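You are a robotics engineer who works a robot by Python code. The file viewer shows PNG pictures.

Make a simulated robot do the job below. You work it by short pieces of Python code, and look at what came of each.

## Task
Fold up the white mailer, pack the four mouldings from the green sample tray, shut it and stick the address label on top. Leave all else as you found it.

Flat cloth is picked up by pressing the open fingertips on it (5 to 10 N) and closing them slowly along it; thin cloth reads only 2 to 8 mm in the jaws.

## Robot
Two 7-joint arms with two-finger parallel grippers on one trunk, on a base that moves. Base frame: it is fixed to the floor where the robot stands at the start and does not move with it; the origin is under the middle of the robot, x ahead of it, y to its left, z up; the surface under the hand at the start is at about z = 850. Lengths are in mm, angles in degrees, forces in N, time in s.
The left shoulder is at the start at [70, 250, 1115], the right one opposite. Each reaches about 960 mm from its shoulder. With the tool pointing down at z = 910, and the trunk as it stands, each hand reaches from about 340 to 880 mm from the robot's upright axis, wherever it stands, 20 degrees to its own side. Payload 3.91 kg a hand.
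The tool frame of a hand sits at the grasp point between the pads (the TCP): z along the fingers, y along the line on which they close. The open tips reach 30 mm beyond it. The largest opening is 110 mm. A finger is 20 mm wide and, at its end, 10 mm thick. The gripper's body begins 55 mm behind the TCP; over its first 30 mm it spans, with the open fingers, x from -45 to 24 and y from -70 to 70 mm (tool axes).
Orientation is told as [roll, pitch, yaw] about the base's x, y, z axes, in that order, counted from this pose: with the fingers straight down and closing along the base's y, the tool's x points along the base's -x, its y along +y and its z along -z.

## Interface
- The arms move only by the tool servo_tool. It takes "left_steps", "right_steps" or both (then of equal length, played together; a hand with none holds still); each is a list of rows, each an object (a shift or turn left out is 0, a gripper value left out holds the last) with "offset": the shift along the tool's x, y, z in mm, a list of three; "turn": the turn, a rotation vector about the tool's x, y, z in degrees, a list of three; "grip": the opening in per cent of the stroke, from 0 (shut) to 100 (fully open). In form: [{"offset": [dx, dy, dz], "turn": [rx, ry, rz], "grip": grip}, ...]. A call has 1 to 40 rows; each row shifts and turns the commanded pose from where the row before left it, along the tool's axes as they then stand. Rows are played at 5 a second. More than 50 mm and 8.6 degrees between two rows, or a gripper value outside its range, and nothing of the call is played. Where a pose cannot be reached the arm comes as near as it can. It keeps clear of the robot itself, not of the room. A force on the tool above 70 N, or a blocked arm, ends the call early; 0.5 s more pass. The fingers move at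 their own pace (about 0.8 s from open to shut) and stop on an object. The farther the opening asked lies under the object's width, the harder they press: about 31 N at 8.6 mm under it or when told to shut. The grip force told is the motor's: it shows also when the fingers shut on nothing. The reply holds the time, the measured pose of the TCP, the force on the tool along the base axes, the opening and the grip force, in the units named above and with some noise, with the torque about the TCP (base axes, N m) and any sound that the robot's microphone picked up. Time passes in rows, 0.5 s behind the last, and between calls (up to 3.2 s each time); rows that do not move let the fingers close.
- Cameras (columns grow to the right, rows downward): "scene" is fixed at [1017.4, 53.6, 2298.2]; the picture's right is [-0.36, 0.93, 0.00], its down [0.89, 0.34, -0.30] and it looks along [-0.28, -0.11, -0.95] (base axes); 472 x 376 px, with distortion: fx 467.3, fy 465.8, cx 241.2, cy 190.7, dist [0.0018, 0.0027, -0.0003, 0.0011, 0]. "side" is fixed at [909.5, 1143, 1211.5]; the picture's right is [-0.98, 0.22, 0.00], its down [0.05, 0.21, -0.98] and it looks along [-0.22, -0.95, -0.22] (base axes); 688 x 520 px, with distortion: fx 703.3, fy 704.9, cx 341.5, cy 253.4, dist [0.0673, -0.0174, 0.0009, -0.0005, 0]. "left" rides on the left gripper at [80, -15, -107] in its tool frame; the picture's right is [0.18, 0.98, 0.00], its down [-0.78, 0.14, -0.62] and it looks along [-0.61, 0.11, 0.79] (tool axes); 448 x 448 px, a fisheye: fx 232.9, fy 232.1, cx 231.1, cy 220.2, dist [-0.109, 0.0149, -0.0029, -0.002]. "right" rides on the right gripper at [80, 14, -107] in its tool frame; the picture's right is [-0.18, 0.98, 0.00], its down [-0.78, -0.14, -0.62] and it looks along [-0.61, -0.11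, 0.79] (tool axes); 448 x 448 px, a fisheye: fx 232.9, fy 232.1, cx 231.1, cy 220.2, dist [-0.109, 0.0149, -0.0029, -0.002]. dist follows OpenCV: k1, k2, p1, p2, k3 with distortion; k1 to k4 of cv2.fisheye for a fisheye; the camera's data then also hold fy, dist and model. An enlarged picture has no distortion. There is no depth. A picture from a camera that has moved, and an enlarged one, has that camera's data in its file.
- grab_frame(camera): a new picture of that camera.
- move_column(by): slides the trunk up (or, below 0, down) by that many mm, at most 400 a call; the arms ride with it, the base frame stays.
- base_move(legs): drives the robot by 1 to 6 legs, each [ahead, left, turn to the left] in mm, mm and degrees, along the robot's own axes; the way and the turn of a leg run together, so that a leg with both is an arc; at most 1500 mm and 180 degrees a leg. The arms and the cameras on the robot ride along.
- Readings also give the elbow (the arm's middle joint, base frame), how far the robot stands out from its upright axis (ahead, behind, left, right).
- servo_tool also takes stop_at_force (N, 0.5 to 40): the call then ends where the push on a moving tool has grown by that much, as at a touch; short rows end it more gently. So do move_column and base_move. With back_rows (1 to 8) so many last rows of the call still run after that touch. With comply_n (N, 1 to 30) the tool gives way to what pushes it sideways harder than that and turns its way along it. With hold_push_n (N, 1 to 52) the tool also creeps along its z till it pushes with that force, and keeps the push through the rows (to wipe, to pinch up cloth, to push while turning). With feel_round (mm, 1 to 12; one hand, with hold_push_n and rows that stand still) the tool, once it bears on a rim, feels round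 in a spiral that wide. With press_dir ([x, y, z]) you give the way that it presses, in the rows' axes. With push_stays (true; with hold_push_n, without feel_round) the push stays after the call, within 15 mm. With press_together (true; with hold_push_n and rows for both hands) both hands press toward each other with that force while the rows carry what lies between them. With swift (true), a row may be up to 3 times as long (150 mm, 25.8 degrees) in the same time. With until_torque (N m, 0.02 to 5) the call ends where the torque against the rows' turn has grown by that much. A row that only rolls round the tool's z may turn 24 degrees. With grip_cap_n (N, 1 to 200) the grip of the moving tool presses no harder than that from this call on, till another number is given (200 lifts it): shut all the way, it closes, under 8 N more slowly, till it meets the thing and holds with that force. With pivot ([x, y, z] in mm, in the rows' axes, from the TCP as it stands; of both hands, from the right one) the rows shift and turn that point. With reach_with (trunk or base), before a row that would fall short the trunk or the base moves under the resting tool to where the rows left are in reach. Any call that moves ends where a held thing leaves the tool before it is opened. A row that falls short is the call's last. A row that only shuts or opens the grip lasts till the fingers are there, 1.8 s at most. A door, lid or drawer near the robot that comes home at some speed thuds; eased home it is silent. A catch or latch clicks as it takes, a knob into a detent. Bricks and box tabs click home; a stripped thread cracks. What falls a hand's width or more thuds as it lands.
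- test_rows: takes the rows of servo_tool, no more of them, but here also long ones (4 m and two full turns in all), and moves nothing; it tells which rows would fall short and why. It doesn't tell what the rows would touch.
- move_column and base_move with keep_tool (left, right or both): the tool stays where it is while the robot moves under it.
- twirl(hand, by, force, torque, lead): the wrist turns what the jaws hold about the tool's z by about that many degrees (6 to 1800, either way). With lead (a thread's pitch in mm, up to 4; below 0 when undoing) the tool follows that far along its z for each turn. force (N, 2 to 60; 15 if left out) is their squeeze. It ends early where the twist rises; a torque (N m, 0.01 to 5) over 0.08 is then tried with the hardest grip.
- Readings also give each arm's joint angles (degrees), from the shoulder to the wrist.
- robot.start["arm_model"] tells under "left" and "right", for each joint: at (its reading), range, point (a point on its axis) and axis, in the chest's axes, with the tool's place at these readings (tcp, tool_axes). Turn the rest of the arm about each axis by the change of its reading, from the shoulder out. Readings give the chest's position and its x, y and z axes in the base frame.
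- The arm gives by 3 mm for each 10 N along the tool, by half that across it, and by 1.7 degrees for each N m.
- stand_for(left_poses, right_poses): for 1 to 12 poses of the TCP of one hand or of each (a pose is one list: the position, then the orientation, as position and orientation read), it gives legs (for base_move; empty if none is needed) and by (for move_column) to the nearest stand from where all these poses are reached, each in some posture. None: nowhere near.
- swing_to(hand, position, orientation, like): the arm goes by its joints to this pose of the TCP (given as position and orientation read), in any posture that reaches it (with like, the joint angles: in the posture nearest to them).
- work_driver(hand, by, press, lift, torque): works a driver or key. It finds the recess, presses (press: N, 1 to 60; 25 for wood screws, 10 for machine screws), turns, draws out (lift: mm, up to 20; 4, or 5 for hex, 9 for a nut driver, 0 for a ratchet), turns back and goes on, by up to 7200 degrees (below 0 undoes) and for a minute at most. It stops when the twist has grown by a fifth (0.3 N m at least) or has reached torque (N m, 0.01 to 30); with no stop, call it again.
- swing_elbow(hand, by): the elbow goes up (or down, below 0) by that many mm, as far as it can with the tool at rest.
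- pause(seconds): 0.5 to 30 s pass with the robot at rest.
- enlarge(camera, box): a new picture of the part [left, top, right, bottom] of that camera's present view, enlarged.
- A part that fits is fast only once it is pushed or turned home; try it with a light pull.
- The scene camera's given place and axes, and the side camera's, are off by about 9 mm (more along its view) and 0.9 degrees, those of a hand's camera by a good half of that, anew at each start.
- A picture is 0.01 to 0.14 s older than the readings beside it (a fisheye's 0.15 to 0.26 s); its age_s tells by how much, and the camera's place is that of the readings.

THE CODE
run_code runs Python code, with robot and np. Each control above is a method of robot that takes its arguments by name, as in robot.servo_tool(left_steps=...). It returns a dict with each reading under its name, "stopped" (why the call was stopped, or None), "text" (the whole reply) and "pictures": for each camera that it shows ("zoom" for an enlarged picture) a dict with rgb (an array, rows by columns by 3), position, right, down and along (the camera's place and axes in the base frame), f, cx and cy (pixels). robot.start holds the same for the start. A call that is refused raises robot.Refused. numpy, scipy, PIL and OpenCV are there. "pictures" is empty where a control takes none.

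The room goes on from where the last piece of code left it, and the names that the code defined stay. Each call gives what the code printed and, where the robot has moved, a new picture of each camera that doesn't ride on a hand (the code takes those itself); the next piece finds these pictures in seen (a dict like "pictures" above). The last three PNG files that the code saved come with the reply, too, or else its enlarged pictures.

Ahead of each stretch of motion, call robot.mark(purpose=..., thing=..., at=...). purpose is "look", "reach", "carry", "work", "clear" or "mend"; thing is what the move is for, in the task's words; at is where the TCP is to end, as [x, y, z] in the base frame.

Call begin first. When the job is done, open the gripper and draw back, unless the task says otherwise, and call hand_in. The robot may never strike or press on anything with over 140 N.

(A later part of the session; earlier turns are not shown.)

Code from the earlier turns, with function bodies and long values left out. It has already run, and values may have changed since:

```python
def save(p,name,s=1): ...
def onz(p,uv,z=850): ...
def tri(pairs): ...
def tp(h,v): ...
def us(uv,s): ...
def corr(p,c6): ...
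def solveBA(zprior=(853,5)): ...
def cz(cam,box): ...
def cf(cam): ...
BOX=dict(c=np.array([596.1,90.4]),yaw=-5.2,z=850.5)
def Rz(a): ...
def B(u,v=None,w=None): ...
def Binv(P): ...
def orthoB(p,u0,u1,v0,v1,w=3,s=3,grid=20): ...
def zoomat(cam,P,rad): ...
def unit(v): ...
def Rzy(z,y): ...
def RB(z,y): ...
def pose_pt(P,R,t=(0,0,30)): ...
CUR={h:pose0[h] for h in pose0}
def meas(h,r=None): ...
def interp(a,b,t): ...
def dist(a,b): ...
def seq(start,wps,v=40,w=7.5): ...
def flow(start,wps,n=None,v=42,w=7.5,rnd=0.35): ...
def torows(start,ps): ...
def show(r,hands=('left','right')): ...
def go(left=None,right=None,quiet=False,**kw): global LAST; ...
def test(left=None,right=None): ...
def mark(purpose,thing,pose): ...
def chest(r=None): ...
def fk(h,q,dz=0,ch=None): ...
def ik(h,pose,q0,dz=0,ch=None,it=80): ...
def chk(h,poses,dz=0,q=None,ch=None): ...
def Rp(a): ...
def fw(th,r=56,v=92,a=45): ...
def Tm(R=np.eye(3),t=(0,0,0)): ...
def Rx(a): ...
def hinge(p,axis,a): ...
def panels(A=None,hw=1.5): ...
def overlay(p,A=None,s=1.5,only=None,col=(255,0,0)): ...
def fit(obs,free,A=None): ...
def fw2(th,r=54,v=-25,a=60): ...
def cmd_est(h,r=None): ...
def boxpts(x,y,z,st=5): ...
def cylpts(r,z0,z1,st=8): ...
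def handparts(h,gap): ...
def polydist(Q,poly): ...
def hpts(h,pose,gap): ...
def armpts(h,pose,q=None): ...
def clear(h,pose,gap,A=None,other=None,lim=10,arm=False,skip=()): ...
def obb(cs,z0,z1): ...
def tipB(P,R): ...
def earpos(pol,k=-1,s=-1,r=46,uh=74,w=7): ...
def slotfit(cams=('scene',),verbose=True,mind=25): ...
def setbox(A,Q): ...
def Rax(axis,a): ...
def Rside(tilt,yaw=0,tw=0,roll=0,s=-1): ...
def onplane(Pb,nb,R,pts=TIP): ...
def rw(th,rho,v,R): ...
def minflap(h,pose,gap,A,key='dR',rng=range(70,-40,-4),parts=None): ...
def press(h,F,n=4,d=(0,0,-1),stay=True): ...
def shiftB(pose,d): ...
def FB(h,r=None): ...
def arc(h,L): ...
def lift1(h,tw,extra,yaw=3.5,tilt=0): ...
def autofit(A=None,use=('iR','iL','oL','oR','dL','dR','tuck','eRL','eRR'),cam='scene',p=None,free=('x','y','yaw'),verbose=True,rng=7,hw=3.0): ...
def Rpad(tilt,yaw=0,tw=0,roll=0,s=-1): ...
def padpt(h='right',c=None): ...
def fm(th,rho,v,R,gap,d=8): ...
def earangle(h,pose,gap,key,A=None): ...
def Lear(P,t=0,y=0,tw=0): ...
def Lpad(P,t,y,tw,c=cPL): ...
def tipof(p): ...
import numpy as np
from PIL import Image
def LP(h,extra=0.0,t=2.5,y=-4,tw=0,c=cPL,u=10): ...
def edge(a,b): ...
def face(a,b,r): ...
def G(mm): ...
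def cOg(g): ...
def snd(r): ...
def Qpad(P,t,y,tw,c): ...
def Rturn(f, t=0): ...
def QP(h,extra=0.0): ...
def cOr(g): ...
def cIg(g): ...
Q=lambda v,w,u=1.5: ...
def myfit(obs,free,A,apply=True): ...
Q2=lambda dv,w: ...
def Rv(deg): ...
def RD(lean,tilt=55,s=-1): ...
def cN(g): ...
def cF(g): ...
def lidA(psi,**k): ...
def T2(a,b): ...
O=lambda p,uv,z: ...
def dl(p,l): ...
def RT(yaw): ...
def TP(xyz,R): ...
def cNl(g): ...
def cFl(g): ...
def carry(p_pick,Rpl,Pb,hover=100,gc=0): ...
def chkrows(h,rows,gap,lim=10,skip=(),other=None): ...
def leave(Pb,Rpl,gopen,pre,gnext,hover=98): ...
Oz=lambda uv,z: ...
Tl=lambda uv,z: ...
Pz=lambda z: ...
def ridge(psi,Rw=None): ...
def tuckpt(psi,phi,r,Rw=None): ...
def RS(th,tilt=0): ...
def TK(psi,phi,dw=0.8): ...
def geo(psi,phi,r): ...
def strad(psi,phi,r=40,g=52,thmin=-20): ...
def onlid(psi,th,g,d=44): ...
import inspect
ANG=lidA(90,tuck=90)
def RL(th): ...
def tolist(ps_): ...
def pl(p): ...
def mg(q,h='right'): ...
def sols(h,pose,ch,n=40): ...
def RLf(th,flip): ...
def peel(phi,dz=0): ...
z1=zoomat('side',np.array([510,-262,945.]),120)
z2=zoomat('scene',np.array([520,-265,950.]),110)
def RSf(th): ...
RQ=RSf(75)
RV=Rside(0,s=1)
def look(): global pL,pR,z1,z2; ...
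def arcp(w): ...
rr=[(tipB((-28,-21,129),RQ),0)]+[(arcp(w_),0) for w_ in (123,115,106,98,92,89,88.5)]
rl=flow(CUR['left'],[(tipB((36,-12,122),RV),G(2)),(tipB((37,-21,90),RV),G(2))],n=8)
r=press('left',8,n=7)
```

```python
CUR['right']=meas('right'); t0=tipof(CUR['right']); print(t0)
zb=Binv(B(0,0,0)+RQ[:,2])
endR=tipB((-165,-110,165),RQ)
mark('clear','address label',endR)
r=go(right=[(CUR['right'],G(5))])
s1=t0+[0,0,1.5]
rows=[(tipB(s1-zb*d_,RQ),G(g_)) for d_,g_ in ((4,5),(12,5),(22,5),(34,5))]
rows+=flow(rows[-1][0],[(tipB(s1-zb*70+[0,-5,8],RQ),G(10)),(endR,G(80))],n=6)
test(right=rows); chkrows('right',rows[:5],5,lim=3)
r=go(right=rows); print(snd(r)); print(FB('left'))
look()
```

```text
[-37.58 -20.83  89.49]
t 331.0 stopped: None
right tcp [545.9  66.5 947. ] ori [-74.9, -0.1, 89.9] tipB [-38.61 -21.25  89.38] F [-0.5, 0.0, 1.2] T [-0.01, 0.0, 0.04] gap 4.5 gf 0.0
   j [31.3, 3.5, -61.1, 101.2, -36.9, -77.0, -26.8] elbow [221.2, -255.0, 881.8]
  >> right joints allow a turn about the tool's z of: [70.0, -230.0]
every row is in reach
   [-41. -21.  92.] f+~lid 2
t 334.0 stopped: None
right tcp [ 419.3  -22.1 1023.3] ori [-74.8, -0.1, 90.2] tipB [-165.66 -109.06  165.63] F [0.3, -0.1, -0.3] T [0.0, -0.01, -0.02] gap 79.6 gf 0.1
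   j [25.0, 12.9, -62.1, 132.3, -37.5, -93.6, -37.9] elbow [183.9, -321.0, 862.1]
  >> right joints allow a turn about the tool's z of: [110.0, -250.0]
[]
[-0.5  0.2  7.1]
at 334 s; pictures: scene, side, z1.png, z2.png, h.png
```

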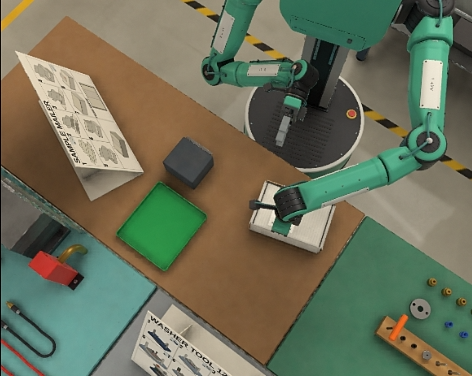

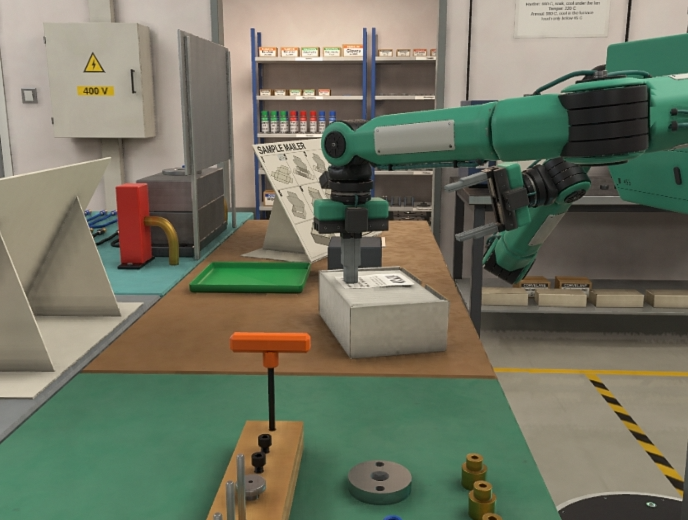

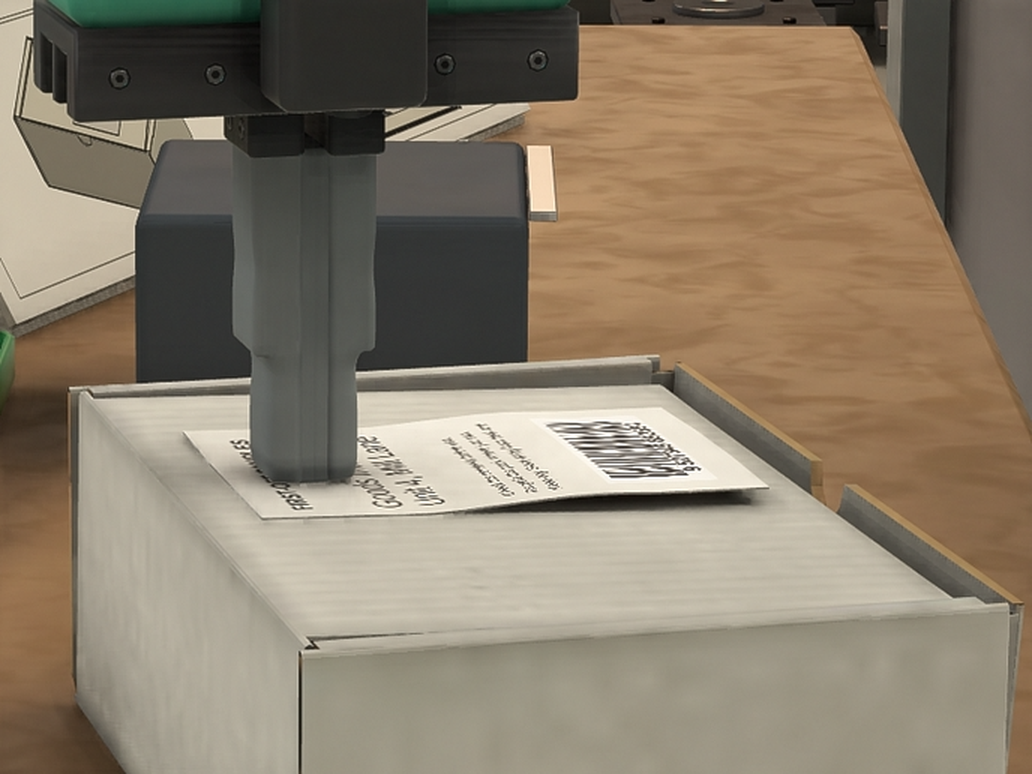

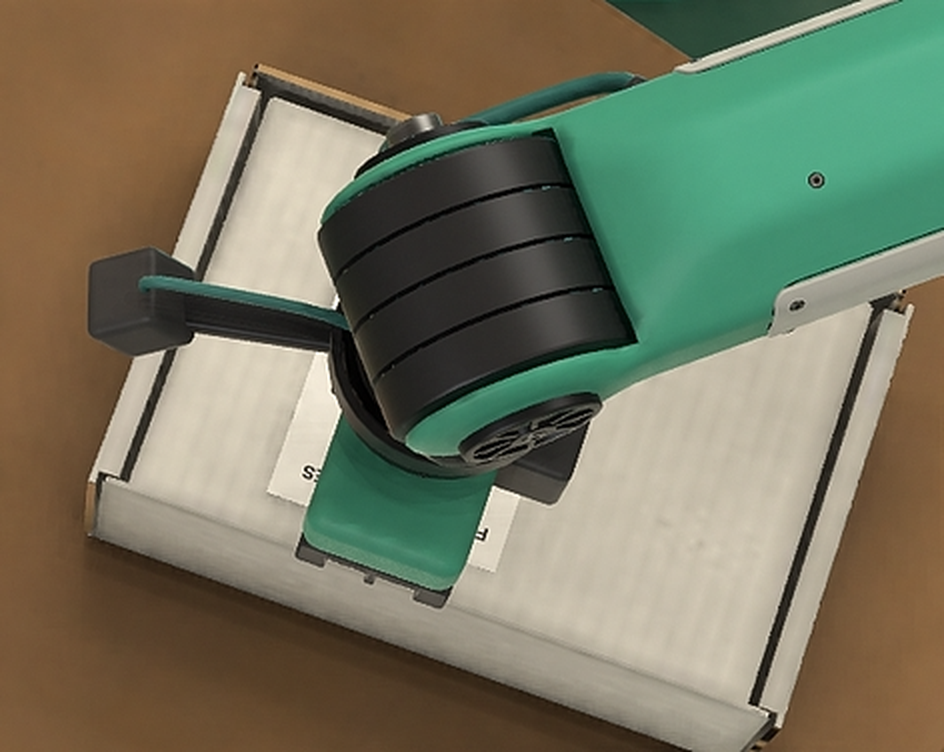

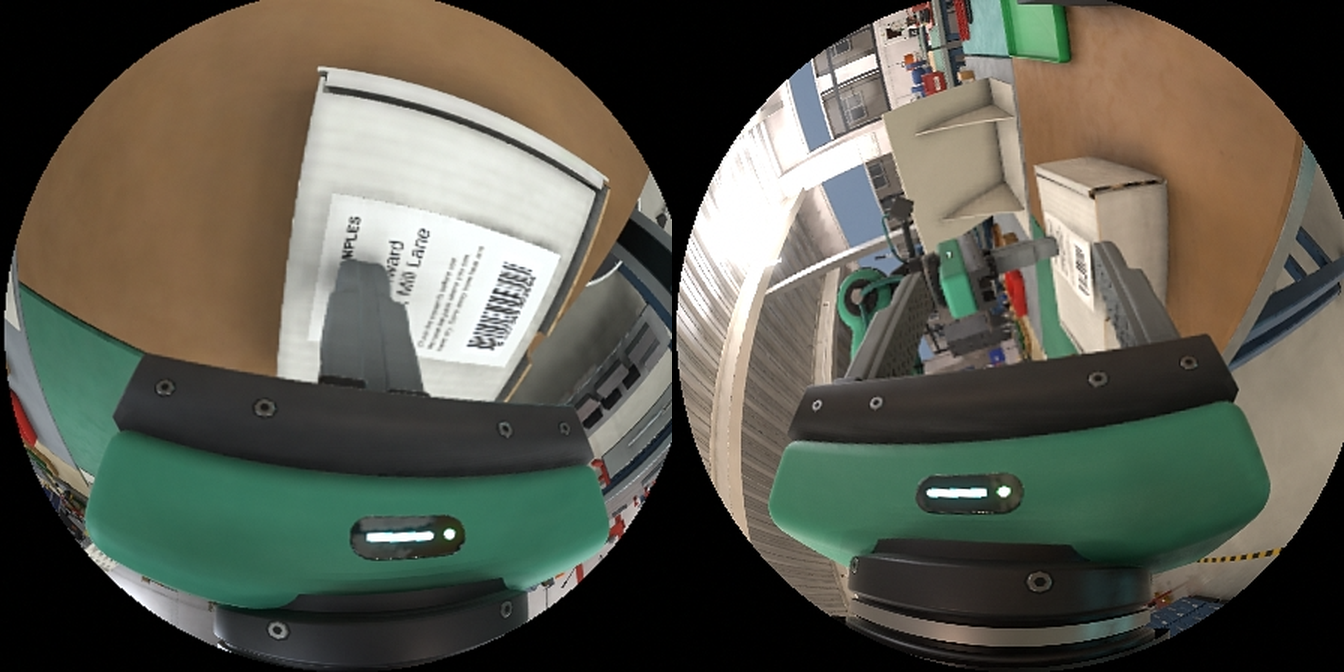

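```python
RW=Rv(-2.0)@RV
def lidw(u): return 78.1+(u-39)*0.0355
print(np.round(tipof(CUR['left']),1),np.round(tipof(meas('left')),1))
mark('work','address label',tipB((1,-21,lidw(1)),RW))
rows=[(tipB((37,-21,83),RV),G(2)),(tipB((28,-21,87),RW),G(2)),(tipB((12,-21,87),RW),G(2)),(tipB((2,-21,83),RW),G(2)),(tipB((1,-21,78.5),RW),G(2))]
r=go(left=rows)
R_=CUR['left'][1]
rows=[(CUR['left'],G(g_)) for g_ in (2,2,2,2,2,10,20,30,40,50,60,70,78,84,84,84)]
r=go(left=rows,hold_push_n=9,push_stays=True); CUR['left']=cmd_est('left'); print(snd(r))
look()
```

```text
[ 39.1 -21.2  75.7] [ 38.9 -21.2  78.1]
t 335.4 stopped: None
left tcp [612.4  67.5 956.3] ori [-1.5, 0.1, 90.7] tipB [ -0.28 -20.45  76.51] F [-0.2, -0.2, 0.9] T [0.02, 0.0, 0.01] gap 0.1 gf 18.7
   j [85.7, 20.1, -93.4, 77.6, -94.3, 83.3, -31.4] elbow [390.3, 368.8, 1186.6]
  >> left joints allow a turn about the tool's z of: [140.0, -200.0]
t 339.6 stopped: None
left tcp [612.9  66.8 955.8] ori [-2.1, 0.1, 90.7] tipB [  0.53 -21.15  76.02] F [-2.4, -0.8, 8.8] T [0.02, -0.39, 0.05] gap 83.6 gf 0.0
   j [85.6, 20.0, -93.6, 77.6, -94.9, 83.0, -31.2] elbow [391.1, 370.0, 1185.3]
  >> left joints allow a turn about the tool's z of: [140.0, -200.0]
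[]
at 340 s; pictures: scene, side, z1.png, z2.png, h.png
```

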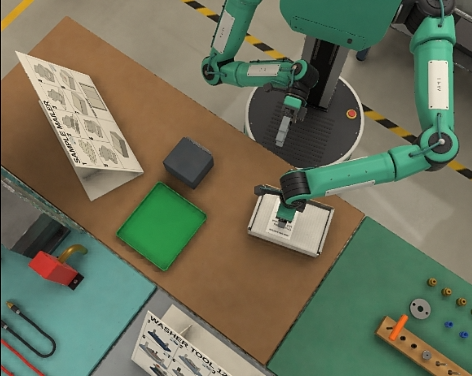

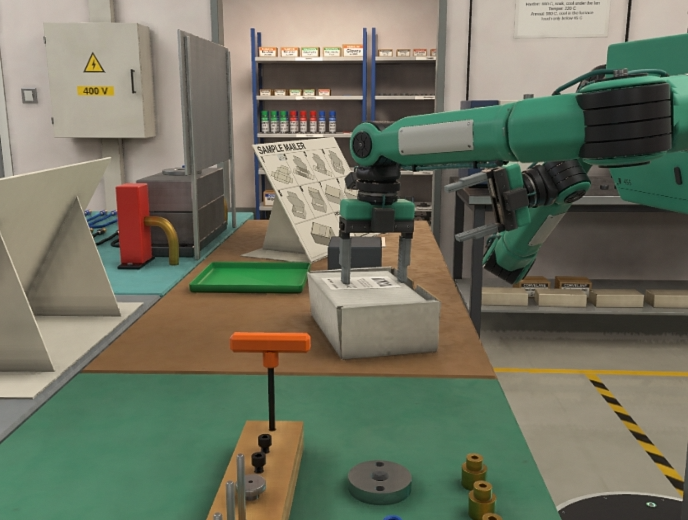

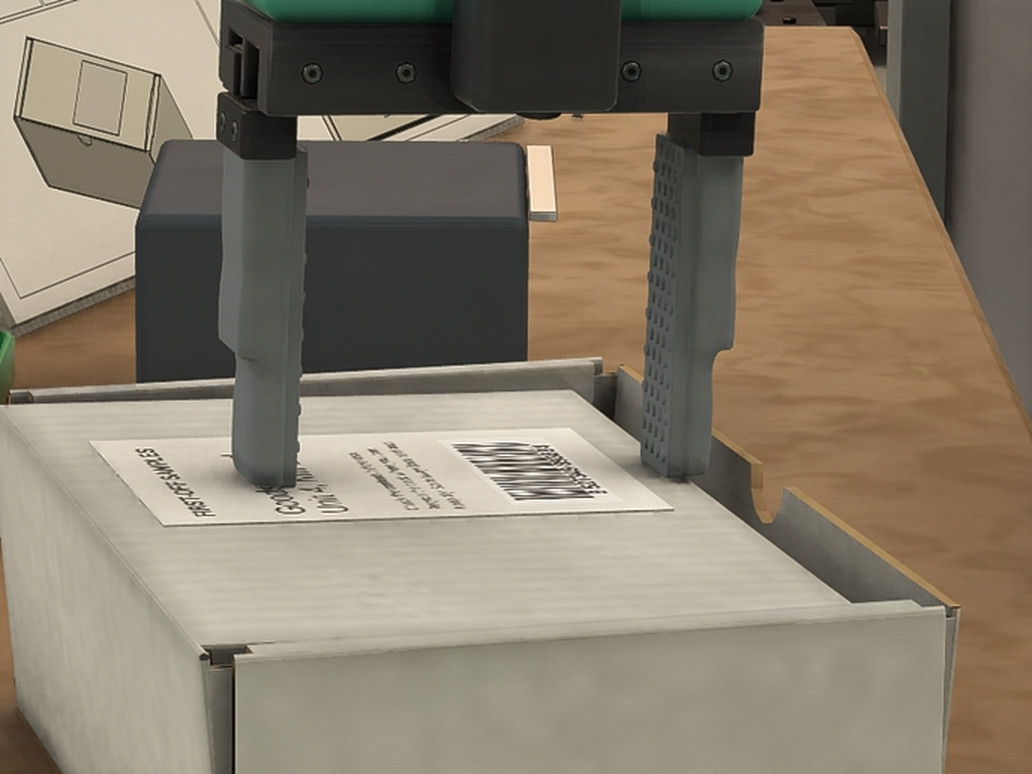

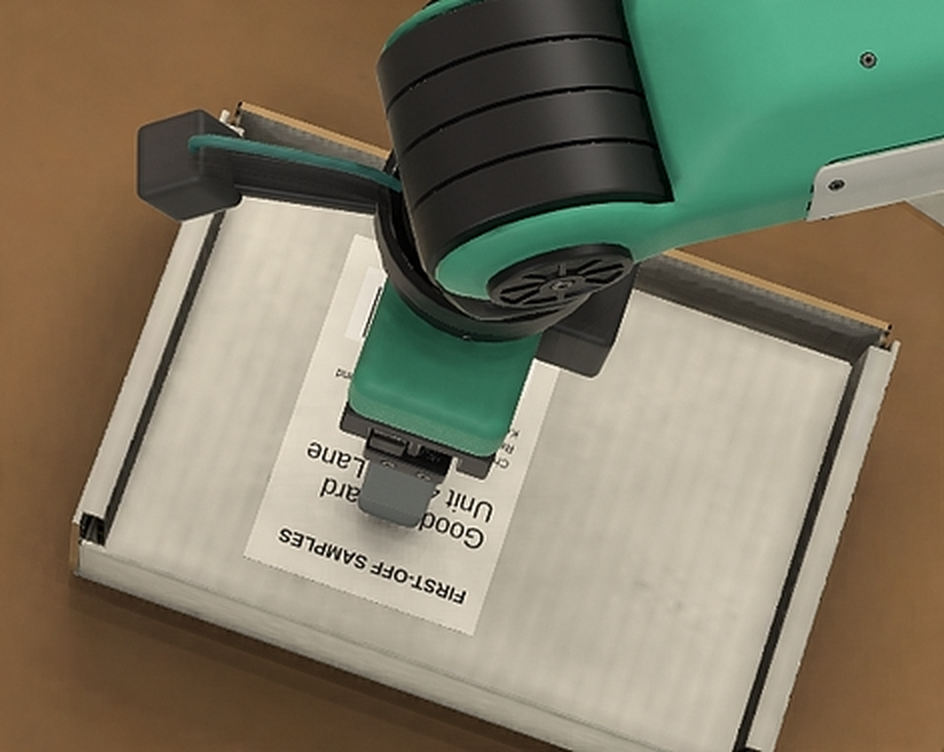

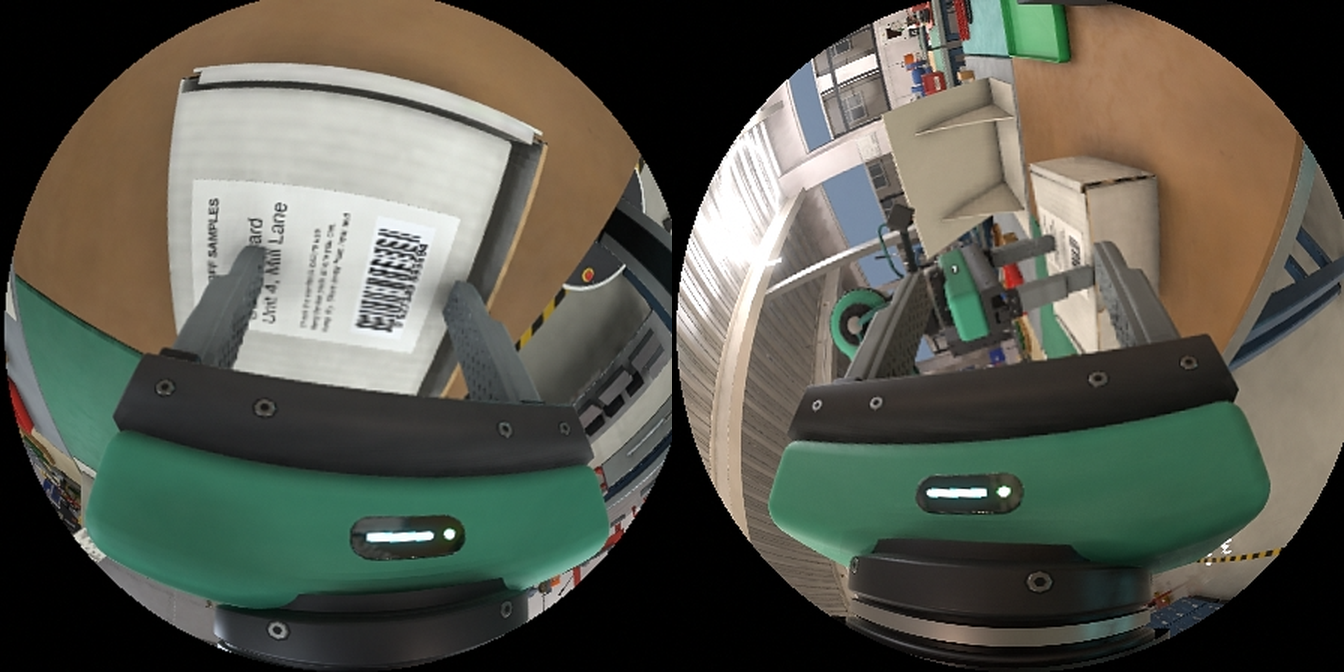

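```python
z1=zoomat('side',B(15,60,50),130); save(z1,'z1.png',1.5)
z2=zoomat('scene',B(15,0,70),175); save(z2,'z2.png',2)
z5=robot.enlarge(camera='left',box=[90,20,400,300])['pictures']['zoom']; save(z5,'z5.png',2)
print(ANG); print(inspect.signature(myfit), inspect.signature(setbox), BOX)
```

```text
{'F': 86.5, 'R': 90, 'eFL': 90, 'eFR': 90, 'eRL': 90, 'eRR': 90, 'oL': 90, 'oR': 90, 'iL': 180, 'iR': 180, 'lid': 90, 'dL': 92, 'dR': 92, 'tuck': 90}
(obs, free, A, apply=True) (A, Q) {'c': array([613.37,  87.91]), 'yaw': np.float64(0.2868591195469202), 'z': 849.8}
at 340 s; pictures: z1.png, z2.png, z5.png
```

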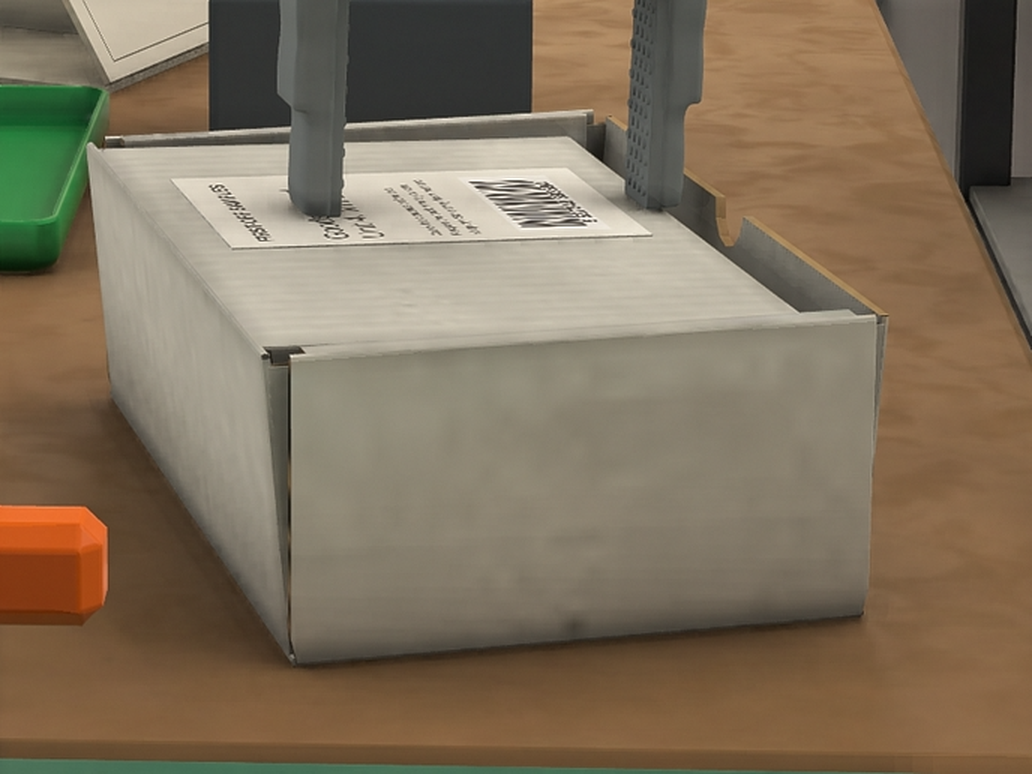

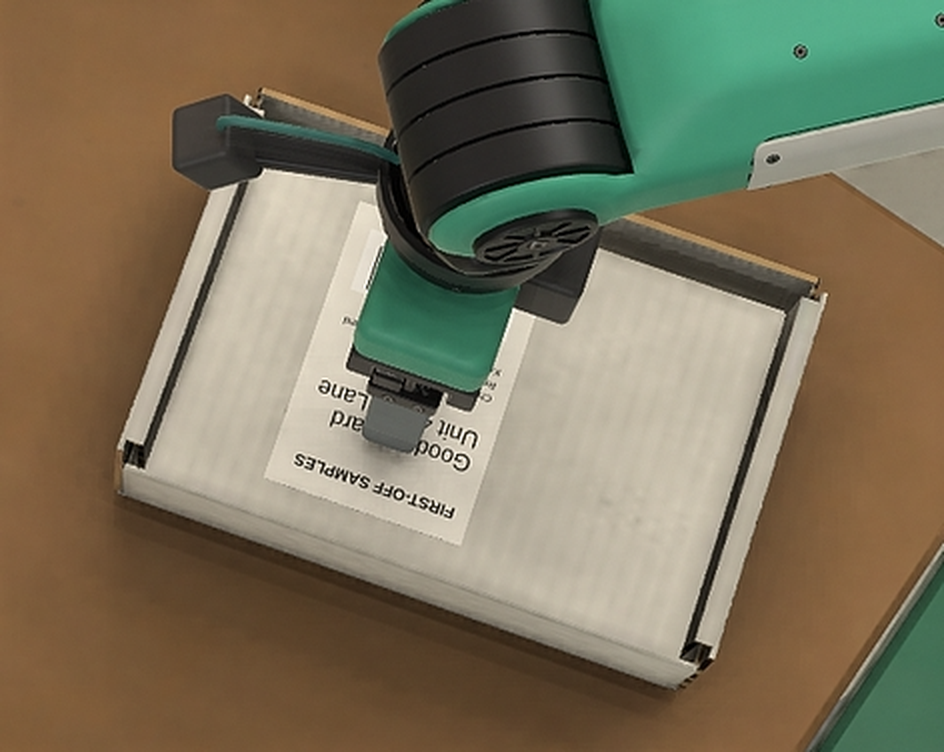

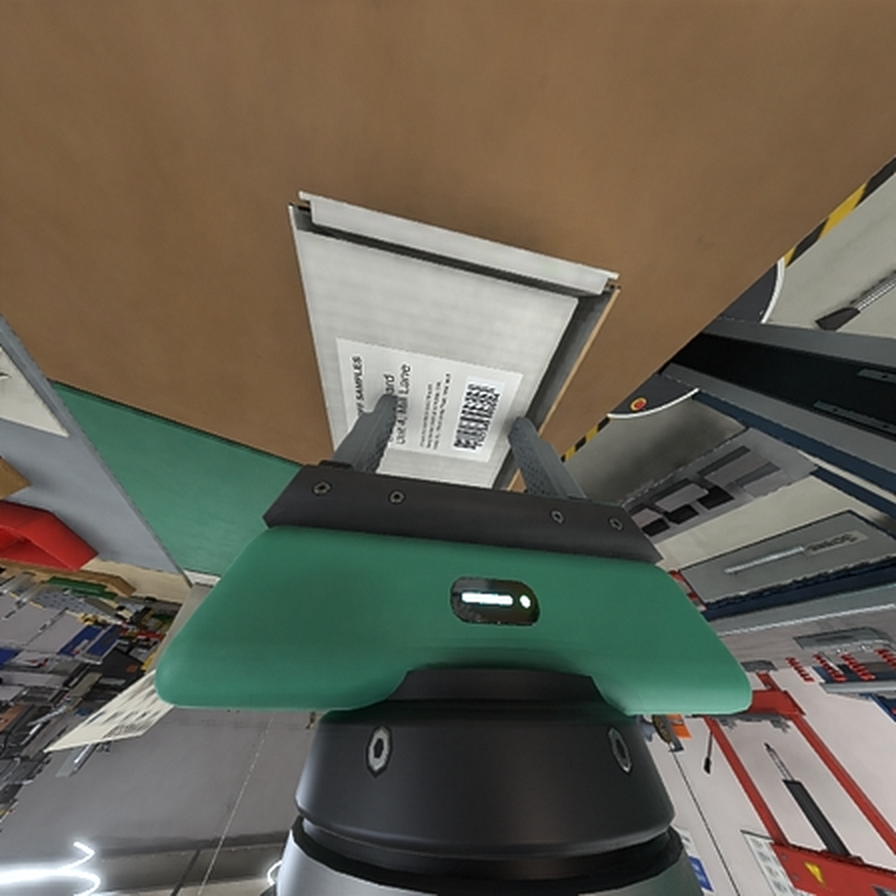

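```python
F={'Lwall top rear outer':((291,363),(712,657)),'Lwall top front outer':((875,319),(828,296)),'Rwall top rear outer':((104,137),(117,443)),'Rwall top front outer':((590,110),(246,94)),
'rear wall top L':((268,362),(692,673)),'rear wall top R':((88,143),(124,468)),'lid front R':((570,137),(262,167)),'front wall top L':((888,317),(819,279)),'front wall top R':((610,117),(261,89)),
'label farL':((232,247),(461,546)),'label farR':((171,180),(263,478)),'label nearR':((569,168),(359,201))}
for k,(a_,b_) in F.items():
    X,res=tri([(z1,us(a_,1.5)),(z2,us(b_,2))]); print(k,np.round(Binv(X),1),np.round(res[0],1))
print('lid front L',np.round(Binv(onz(z2,us((784,313),2),849.8+72)),1))
print('wall foot L rear/front',np.round(Binv(onz(z1,us((294,663),1.5),849.8)),1),np.round(Binv(onz(z1,us((863,615),1.5),849.8)),1))
```

```text
Lwall top rear outer [ 85.5 114.3  76.8] 0.0
Lwall top front outer [-58.9 114.6  77.8] 0.5
Rwall top rear outer [  86.7 -114.4   78. ] 0.6
Rwall top front outer [ -57.7 -114.8   77.8] 0.0
rear wall top L [ 91.6 109.7  75.7] 1.7
rear wall top R [  93.5 -108.7   77.7] 0.5
lid front R [-40.5 -98.6  72.7] 6.3
front wall top L [-64.3 109.7  76.6] 0.4
front wall top R [ -62.2 -110.2   76.5] 0.2
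label farL [78.6 16.3 78.8] 0.3
label farR [ 79.4 -59.7  78. ] 0.5
label nearR [-34.4 -61.   74.4] 0.8
lid front L [-48.3 101.6  72. ]
wall foot L rear/front [ 83.3 107.9   0. ] [-61.1 107.8   0. ]
at 340 s; pictures: none, as the robot has not moved
```

```python
p0=CUR['left']; ft=np.array([0,-47*np.sign(1),30.])
if Binv(p0[0]+p0[1]@ft)[0]<0: ft[1]*=-1
P0=p0[0]+p0[1]@ft; print(np.round(Binv(P0),1))
du=B(1,0,0)-B(0,0,0)
rows=[(pose_pt(P0-du*d_,Rv(a_)@p0[1],ft),None) for d_,a_ in ((1,1),(3,2),(6,2.5),(9,2.5),(12,2.5),(14,2.5),(14,2.5))]
mark('mend','white mailer',rows[-1][0])
r=go(left=rows,hold_push_n=8,push_stays=True); CUR['left']=cmd_est('left'); print(snd(r))
z1=zoomat('side',B(15,60,50),130); save(z1,'z1.png',1.5)
z2=zoomat('scene',B(15,0,70),175); save(z2,'z2.png',2)
pL=cf('left'); save(pL,'l.png',2)
```

```text
[ 47.9 -20.7  75.1]
t 341.2 stopped: None
left tcp [601.   66.5 955.8] ori [-0.4, 0.1, 90.8] tipB [-12.26 -21.39  76.  ] F [2.5, 0.3, 6.9] T [0.03, -0.42, -0.02] gap 84.6 gf 1.8
   j [85.6, 20.7, -93.3, 79.4, -93.6, 84.1, -30.2] elbow [386.7, 371.6, 1186.3]
  >> left joints allow a turn about the tool's z of: [140.0, -200.0]
[]
at 341 s; pictures: scene, side, z1.png, z2.png, l.png
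```

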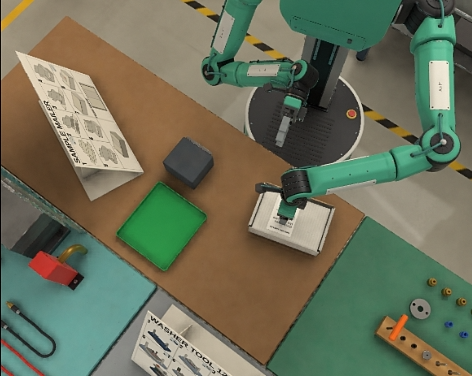

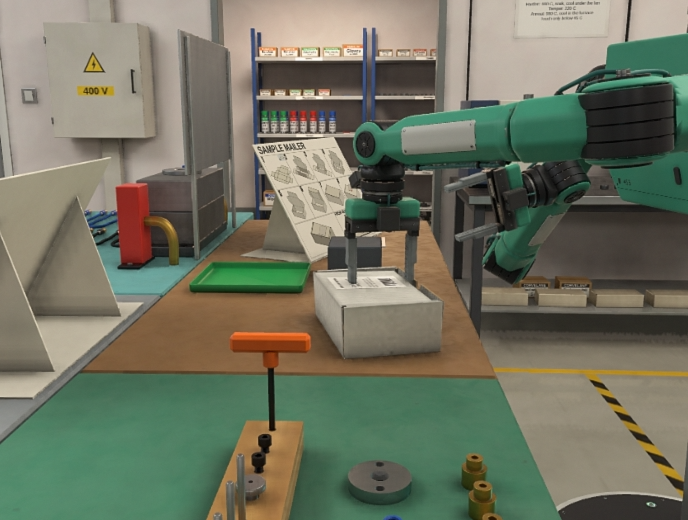

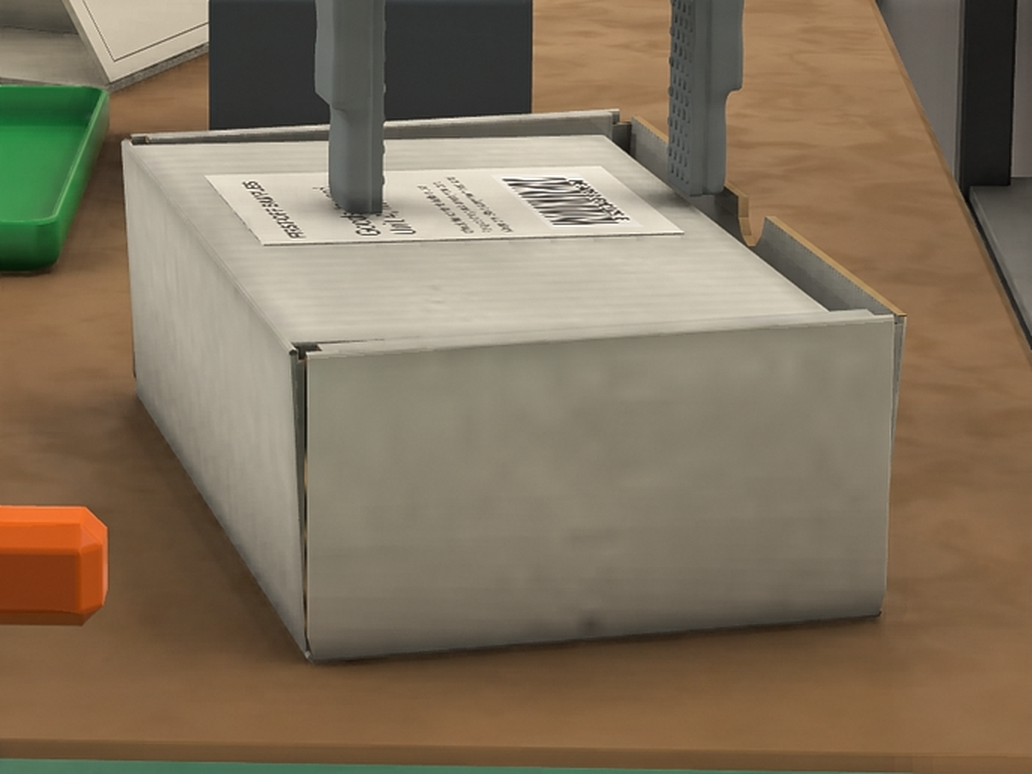

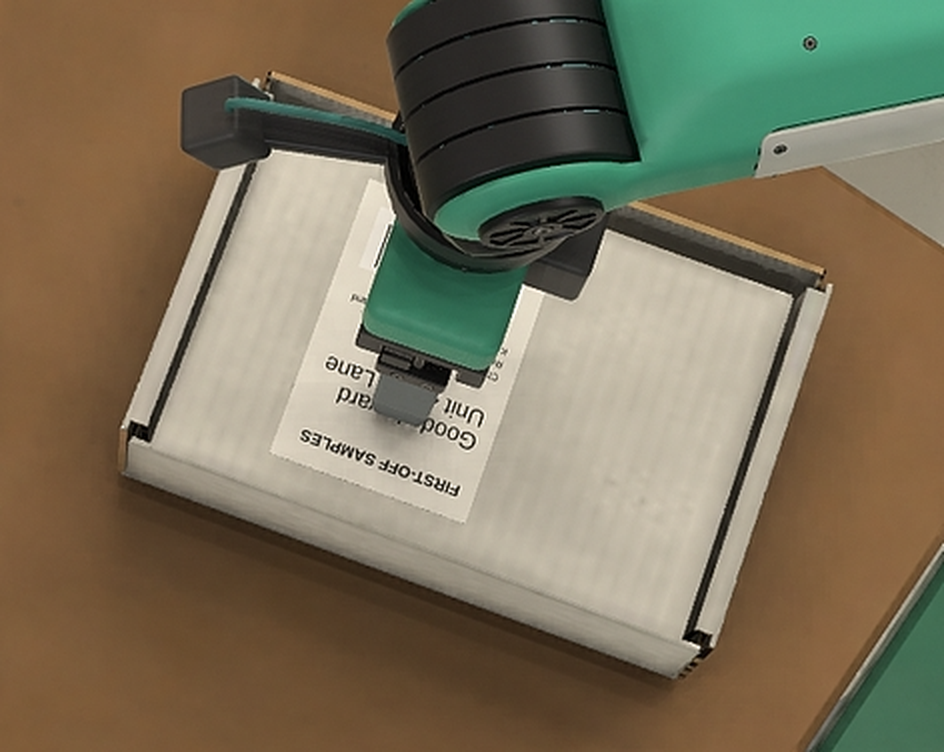

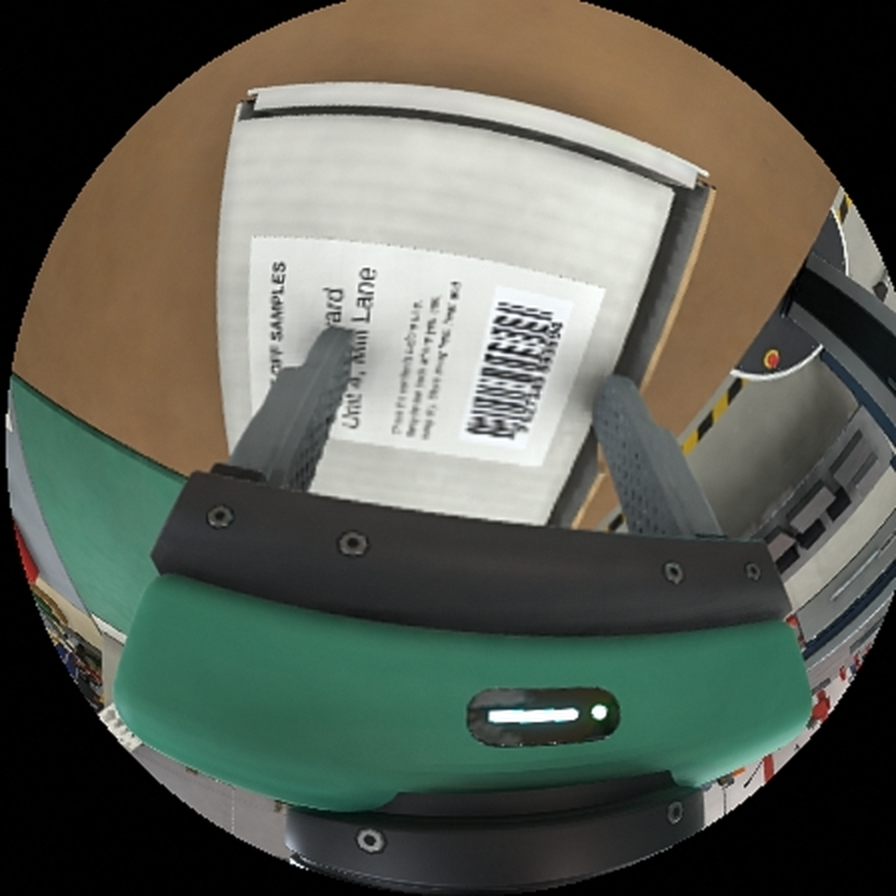

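```python
F={'Lr':((308,358),(714,645)),'Lf':((894,318),(833,286)),'Rr':((131,134),(121,425)),'Rf':((615,109),(256,78)),
'rear wall top L':((297,357),(695,655)),'rear wall top R':((122,141),(129,440)),'front wall top L':((906,317),(826,269)),'front wall top R':((634,117),(272,72)),
'label farL':((262,244),(466,522)),'label farR':((205,177),(270,452)),'label nearR':((600,166),(369,179))}
X={k:tri([(z1,us(a_,1.5)),(z2,us(b_,2))])[0] for k,(a_,b_) in F.items()}
cen=np.mean([X[k] for k in('Lr','Lf','Rr','Rf')],0); dv=(X['Lr']+X['Lf']-X['Rr']-X['Rf'])
BOX['c']=cen[:2].copy(); BOX['yaw']=np.degrees(np.arctan2(-dv[0],dv[1])); print(BOX)
for k in X: print(k,np.round(Binv(X[k]),1))
print('lid front L',np.round(Binv(onz(z2,us((793,296),2),849.8+72.5)),1))
print('left tip',np.round(tipof(meas('left')),1),np.round(tipof(CUR['left']),1))
RQ=RSf(75); RV=Rside(0,s=1); RW=Rv(-2.3)@RV
bs=tipB((-80.5,-28,57),RQ)
CUR['right']=meas('right'); n=9
rr=flow(CUR['right'],[(tipB((-112,-40,78),RQ),0),(bs,0)],n=n)
tl=tipof(CUR['left'])
rl=[(tipB(tl+[0,0,7],CUR['left'][1]),None),(tipB(tl+[3,0,15],CUR['left'][1]),G(70))]
rl+=flow(rl[-1][0],[(tipB((44,-21,92),RW),G(2)),(tipB((50,-21,82),RW),G(2))],n=n-2)
test(left=rl,right=rr)
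for (a_,_),(b_,_) in zip(rl,rr):
    print(np.round(tipof(a_)),np.round(tipof(b_),1),clear('left',a_,84,ANG,other=(b_,40),lim=6),'|',clear('right',b_,10,ANG,lim=8))
```

```text
{'c': array([621.42,  88.02]), 'yaw': np.float64(-0.1569091572173539), 'z': 849.8}
Lr [ 72.3 114.1  77.5]
Lf [-72.3 114.7  77.9]
Rr [  72.1 -114.8   78.1]
Rf [ -72.1 -114.    78.1]
rear wall top L [ 75.8 109.3  76.1]
rear wall top R [  75.9 -110.1   77.3]
front wall top L [-77.6 110.3  76.8]
front wall top R [ -76.8 -109.3   76.6]
label farL [61.8 15.5 78.9]
label farR [ 61.9 -60.1  78.1]
label nearR [-51.1 -60.8  74.7]
lid front L [-64.5 102.2  72.5]
left tip [-20.2 -21.6  76. ] [-20.5 -21.7  73.9]
every row is in reach
[-21. -22.  81.] [-168.8 -105.9  159.8] f+~F 5; f+~lid 3; f+~tuck 3; f-~lid 3 | 
[-18. -22.  89.] [-160.5  -96.3  147.9]  | 
[-13. -22.  89.] [-149.5  -83.5  132. ]  | 
[ -2. -22.  90.] [-138.4  -70.7  116.1]  | 
[ 12. -21.  90.] [-127.4  -57.8  100.2]  | 
[ 26. -21.  91.] [-116.2  -45.1   84.3]  | 
[ 40. -21.  92.] [-100.8  -35.7   70.5]  | 
[ 47. -21.  86.] [-87.  -30.5  61.3]  | f-~F 6
[ 50. -21.  82.] [-80.5 -28.   57. ] f+~lid 2 | f+~F 6; f-~F -1; f-~tuck 8
at 341 s; pictures: scene, side
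```

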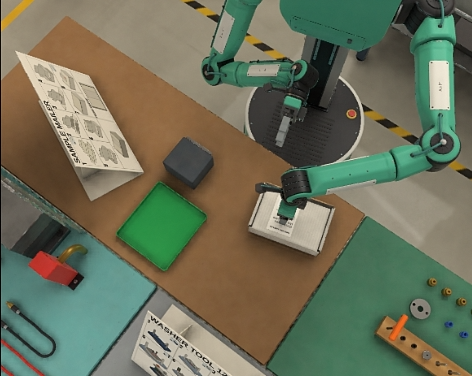

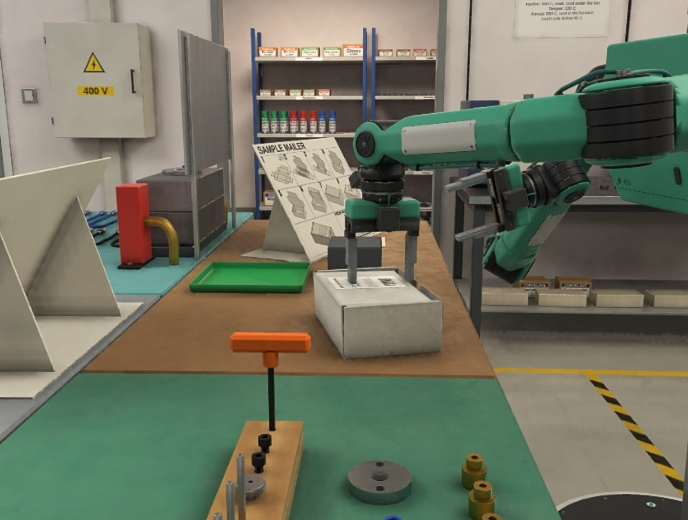

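```python
bs=tipB((-81.5,-28,57),RQ)
rr=flow(CUR['right'],[(tipB((-112,-40,78),RQ),0),(bs,0)],n=n)
mark('mend','white mailer',bs)
r=go(left=rl,right=rr); print(snd(r))
def look2():
    global z1,z2,pL,pR
    z1=zoomat('side',B(-5,50,55),135); save(z1,'z1.png',1.5)
    z2=zoomat('scene',B(0,0,70),175); save(z2,'z2.png',2)
    pL=cf('left'); pR=cf('right')
    im=Image.new('RGB',(1344,672)); im.paste(Image.fromarray(pL['rgb']).resize((672,672),Image.LANCZOS),(0,0)); im.paste(Image.fromarray(pR['rgb']).resize((672,672),Image.LANCZOS),(672,0)); im.save('h.png')
look2()
```

```text
t 343.8 stopped: None
left tcp [670.9  67.6 959.4] ori [-1.3, -0.1, 89.5] tipB [ 50.22 -20.24  79.61] F [0.8, 0.4, -0.6] T [0.02, -0.01, 0.0] gap 44.4 gf 0.0
   j [85.8, 14.1, -92.6, 62.0, -93.1, 84.0, -42.3] elbow [401.0, 329.2, 1187.1]
right tcp [512.   59.6 914. ] ori [-75.0, 0.2, 89.8] tipB [-80.36 -28.77  56.44] F [0.0, 0.9, 0.6] T [0.02, -0.02, -0.04] gap 7.0 gf 0.0
   j [27.0, 5.8, -64.2, 103.7, -41.3, -77.7, -23.7] elbow [199.4, -275.8, 864.3]
  >> left joints allow a turn about the tool's z of: [120.0, -210.0]
  >> right joints allow a turn about the tool's z of: [100.0, -230.0]
[]
at 346 s; pictures: scene, side, z1.png, z2.png, h.png
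```

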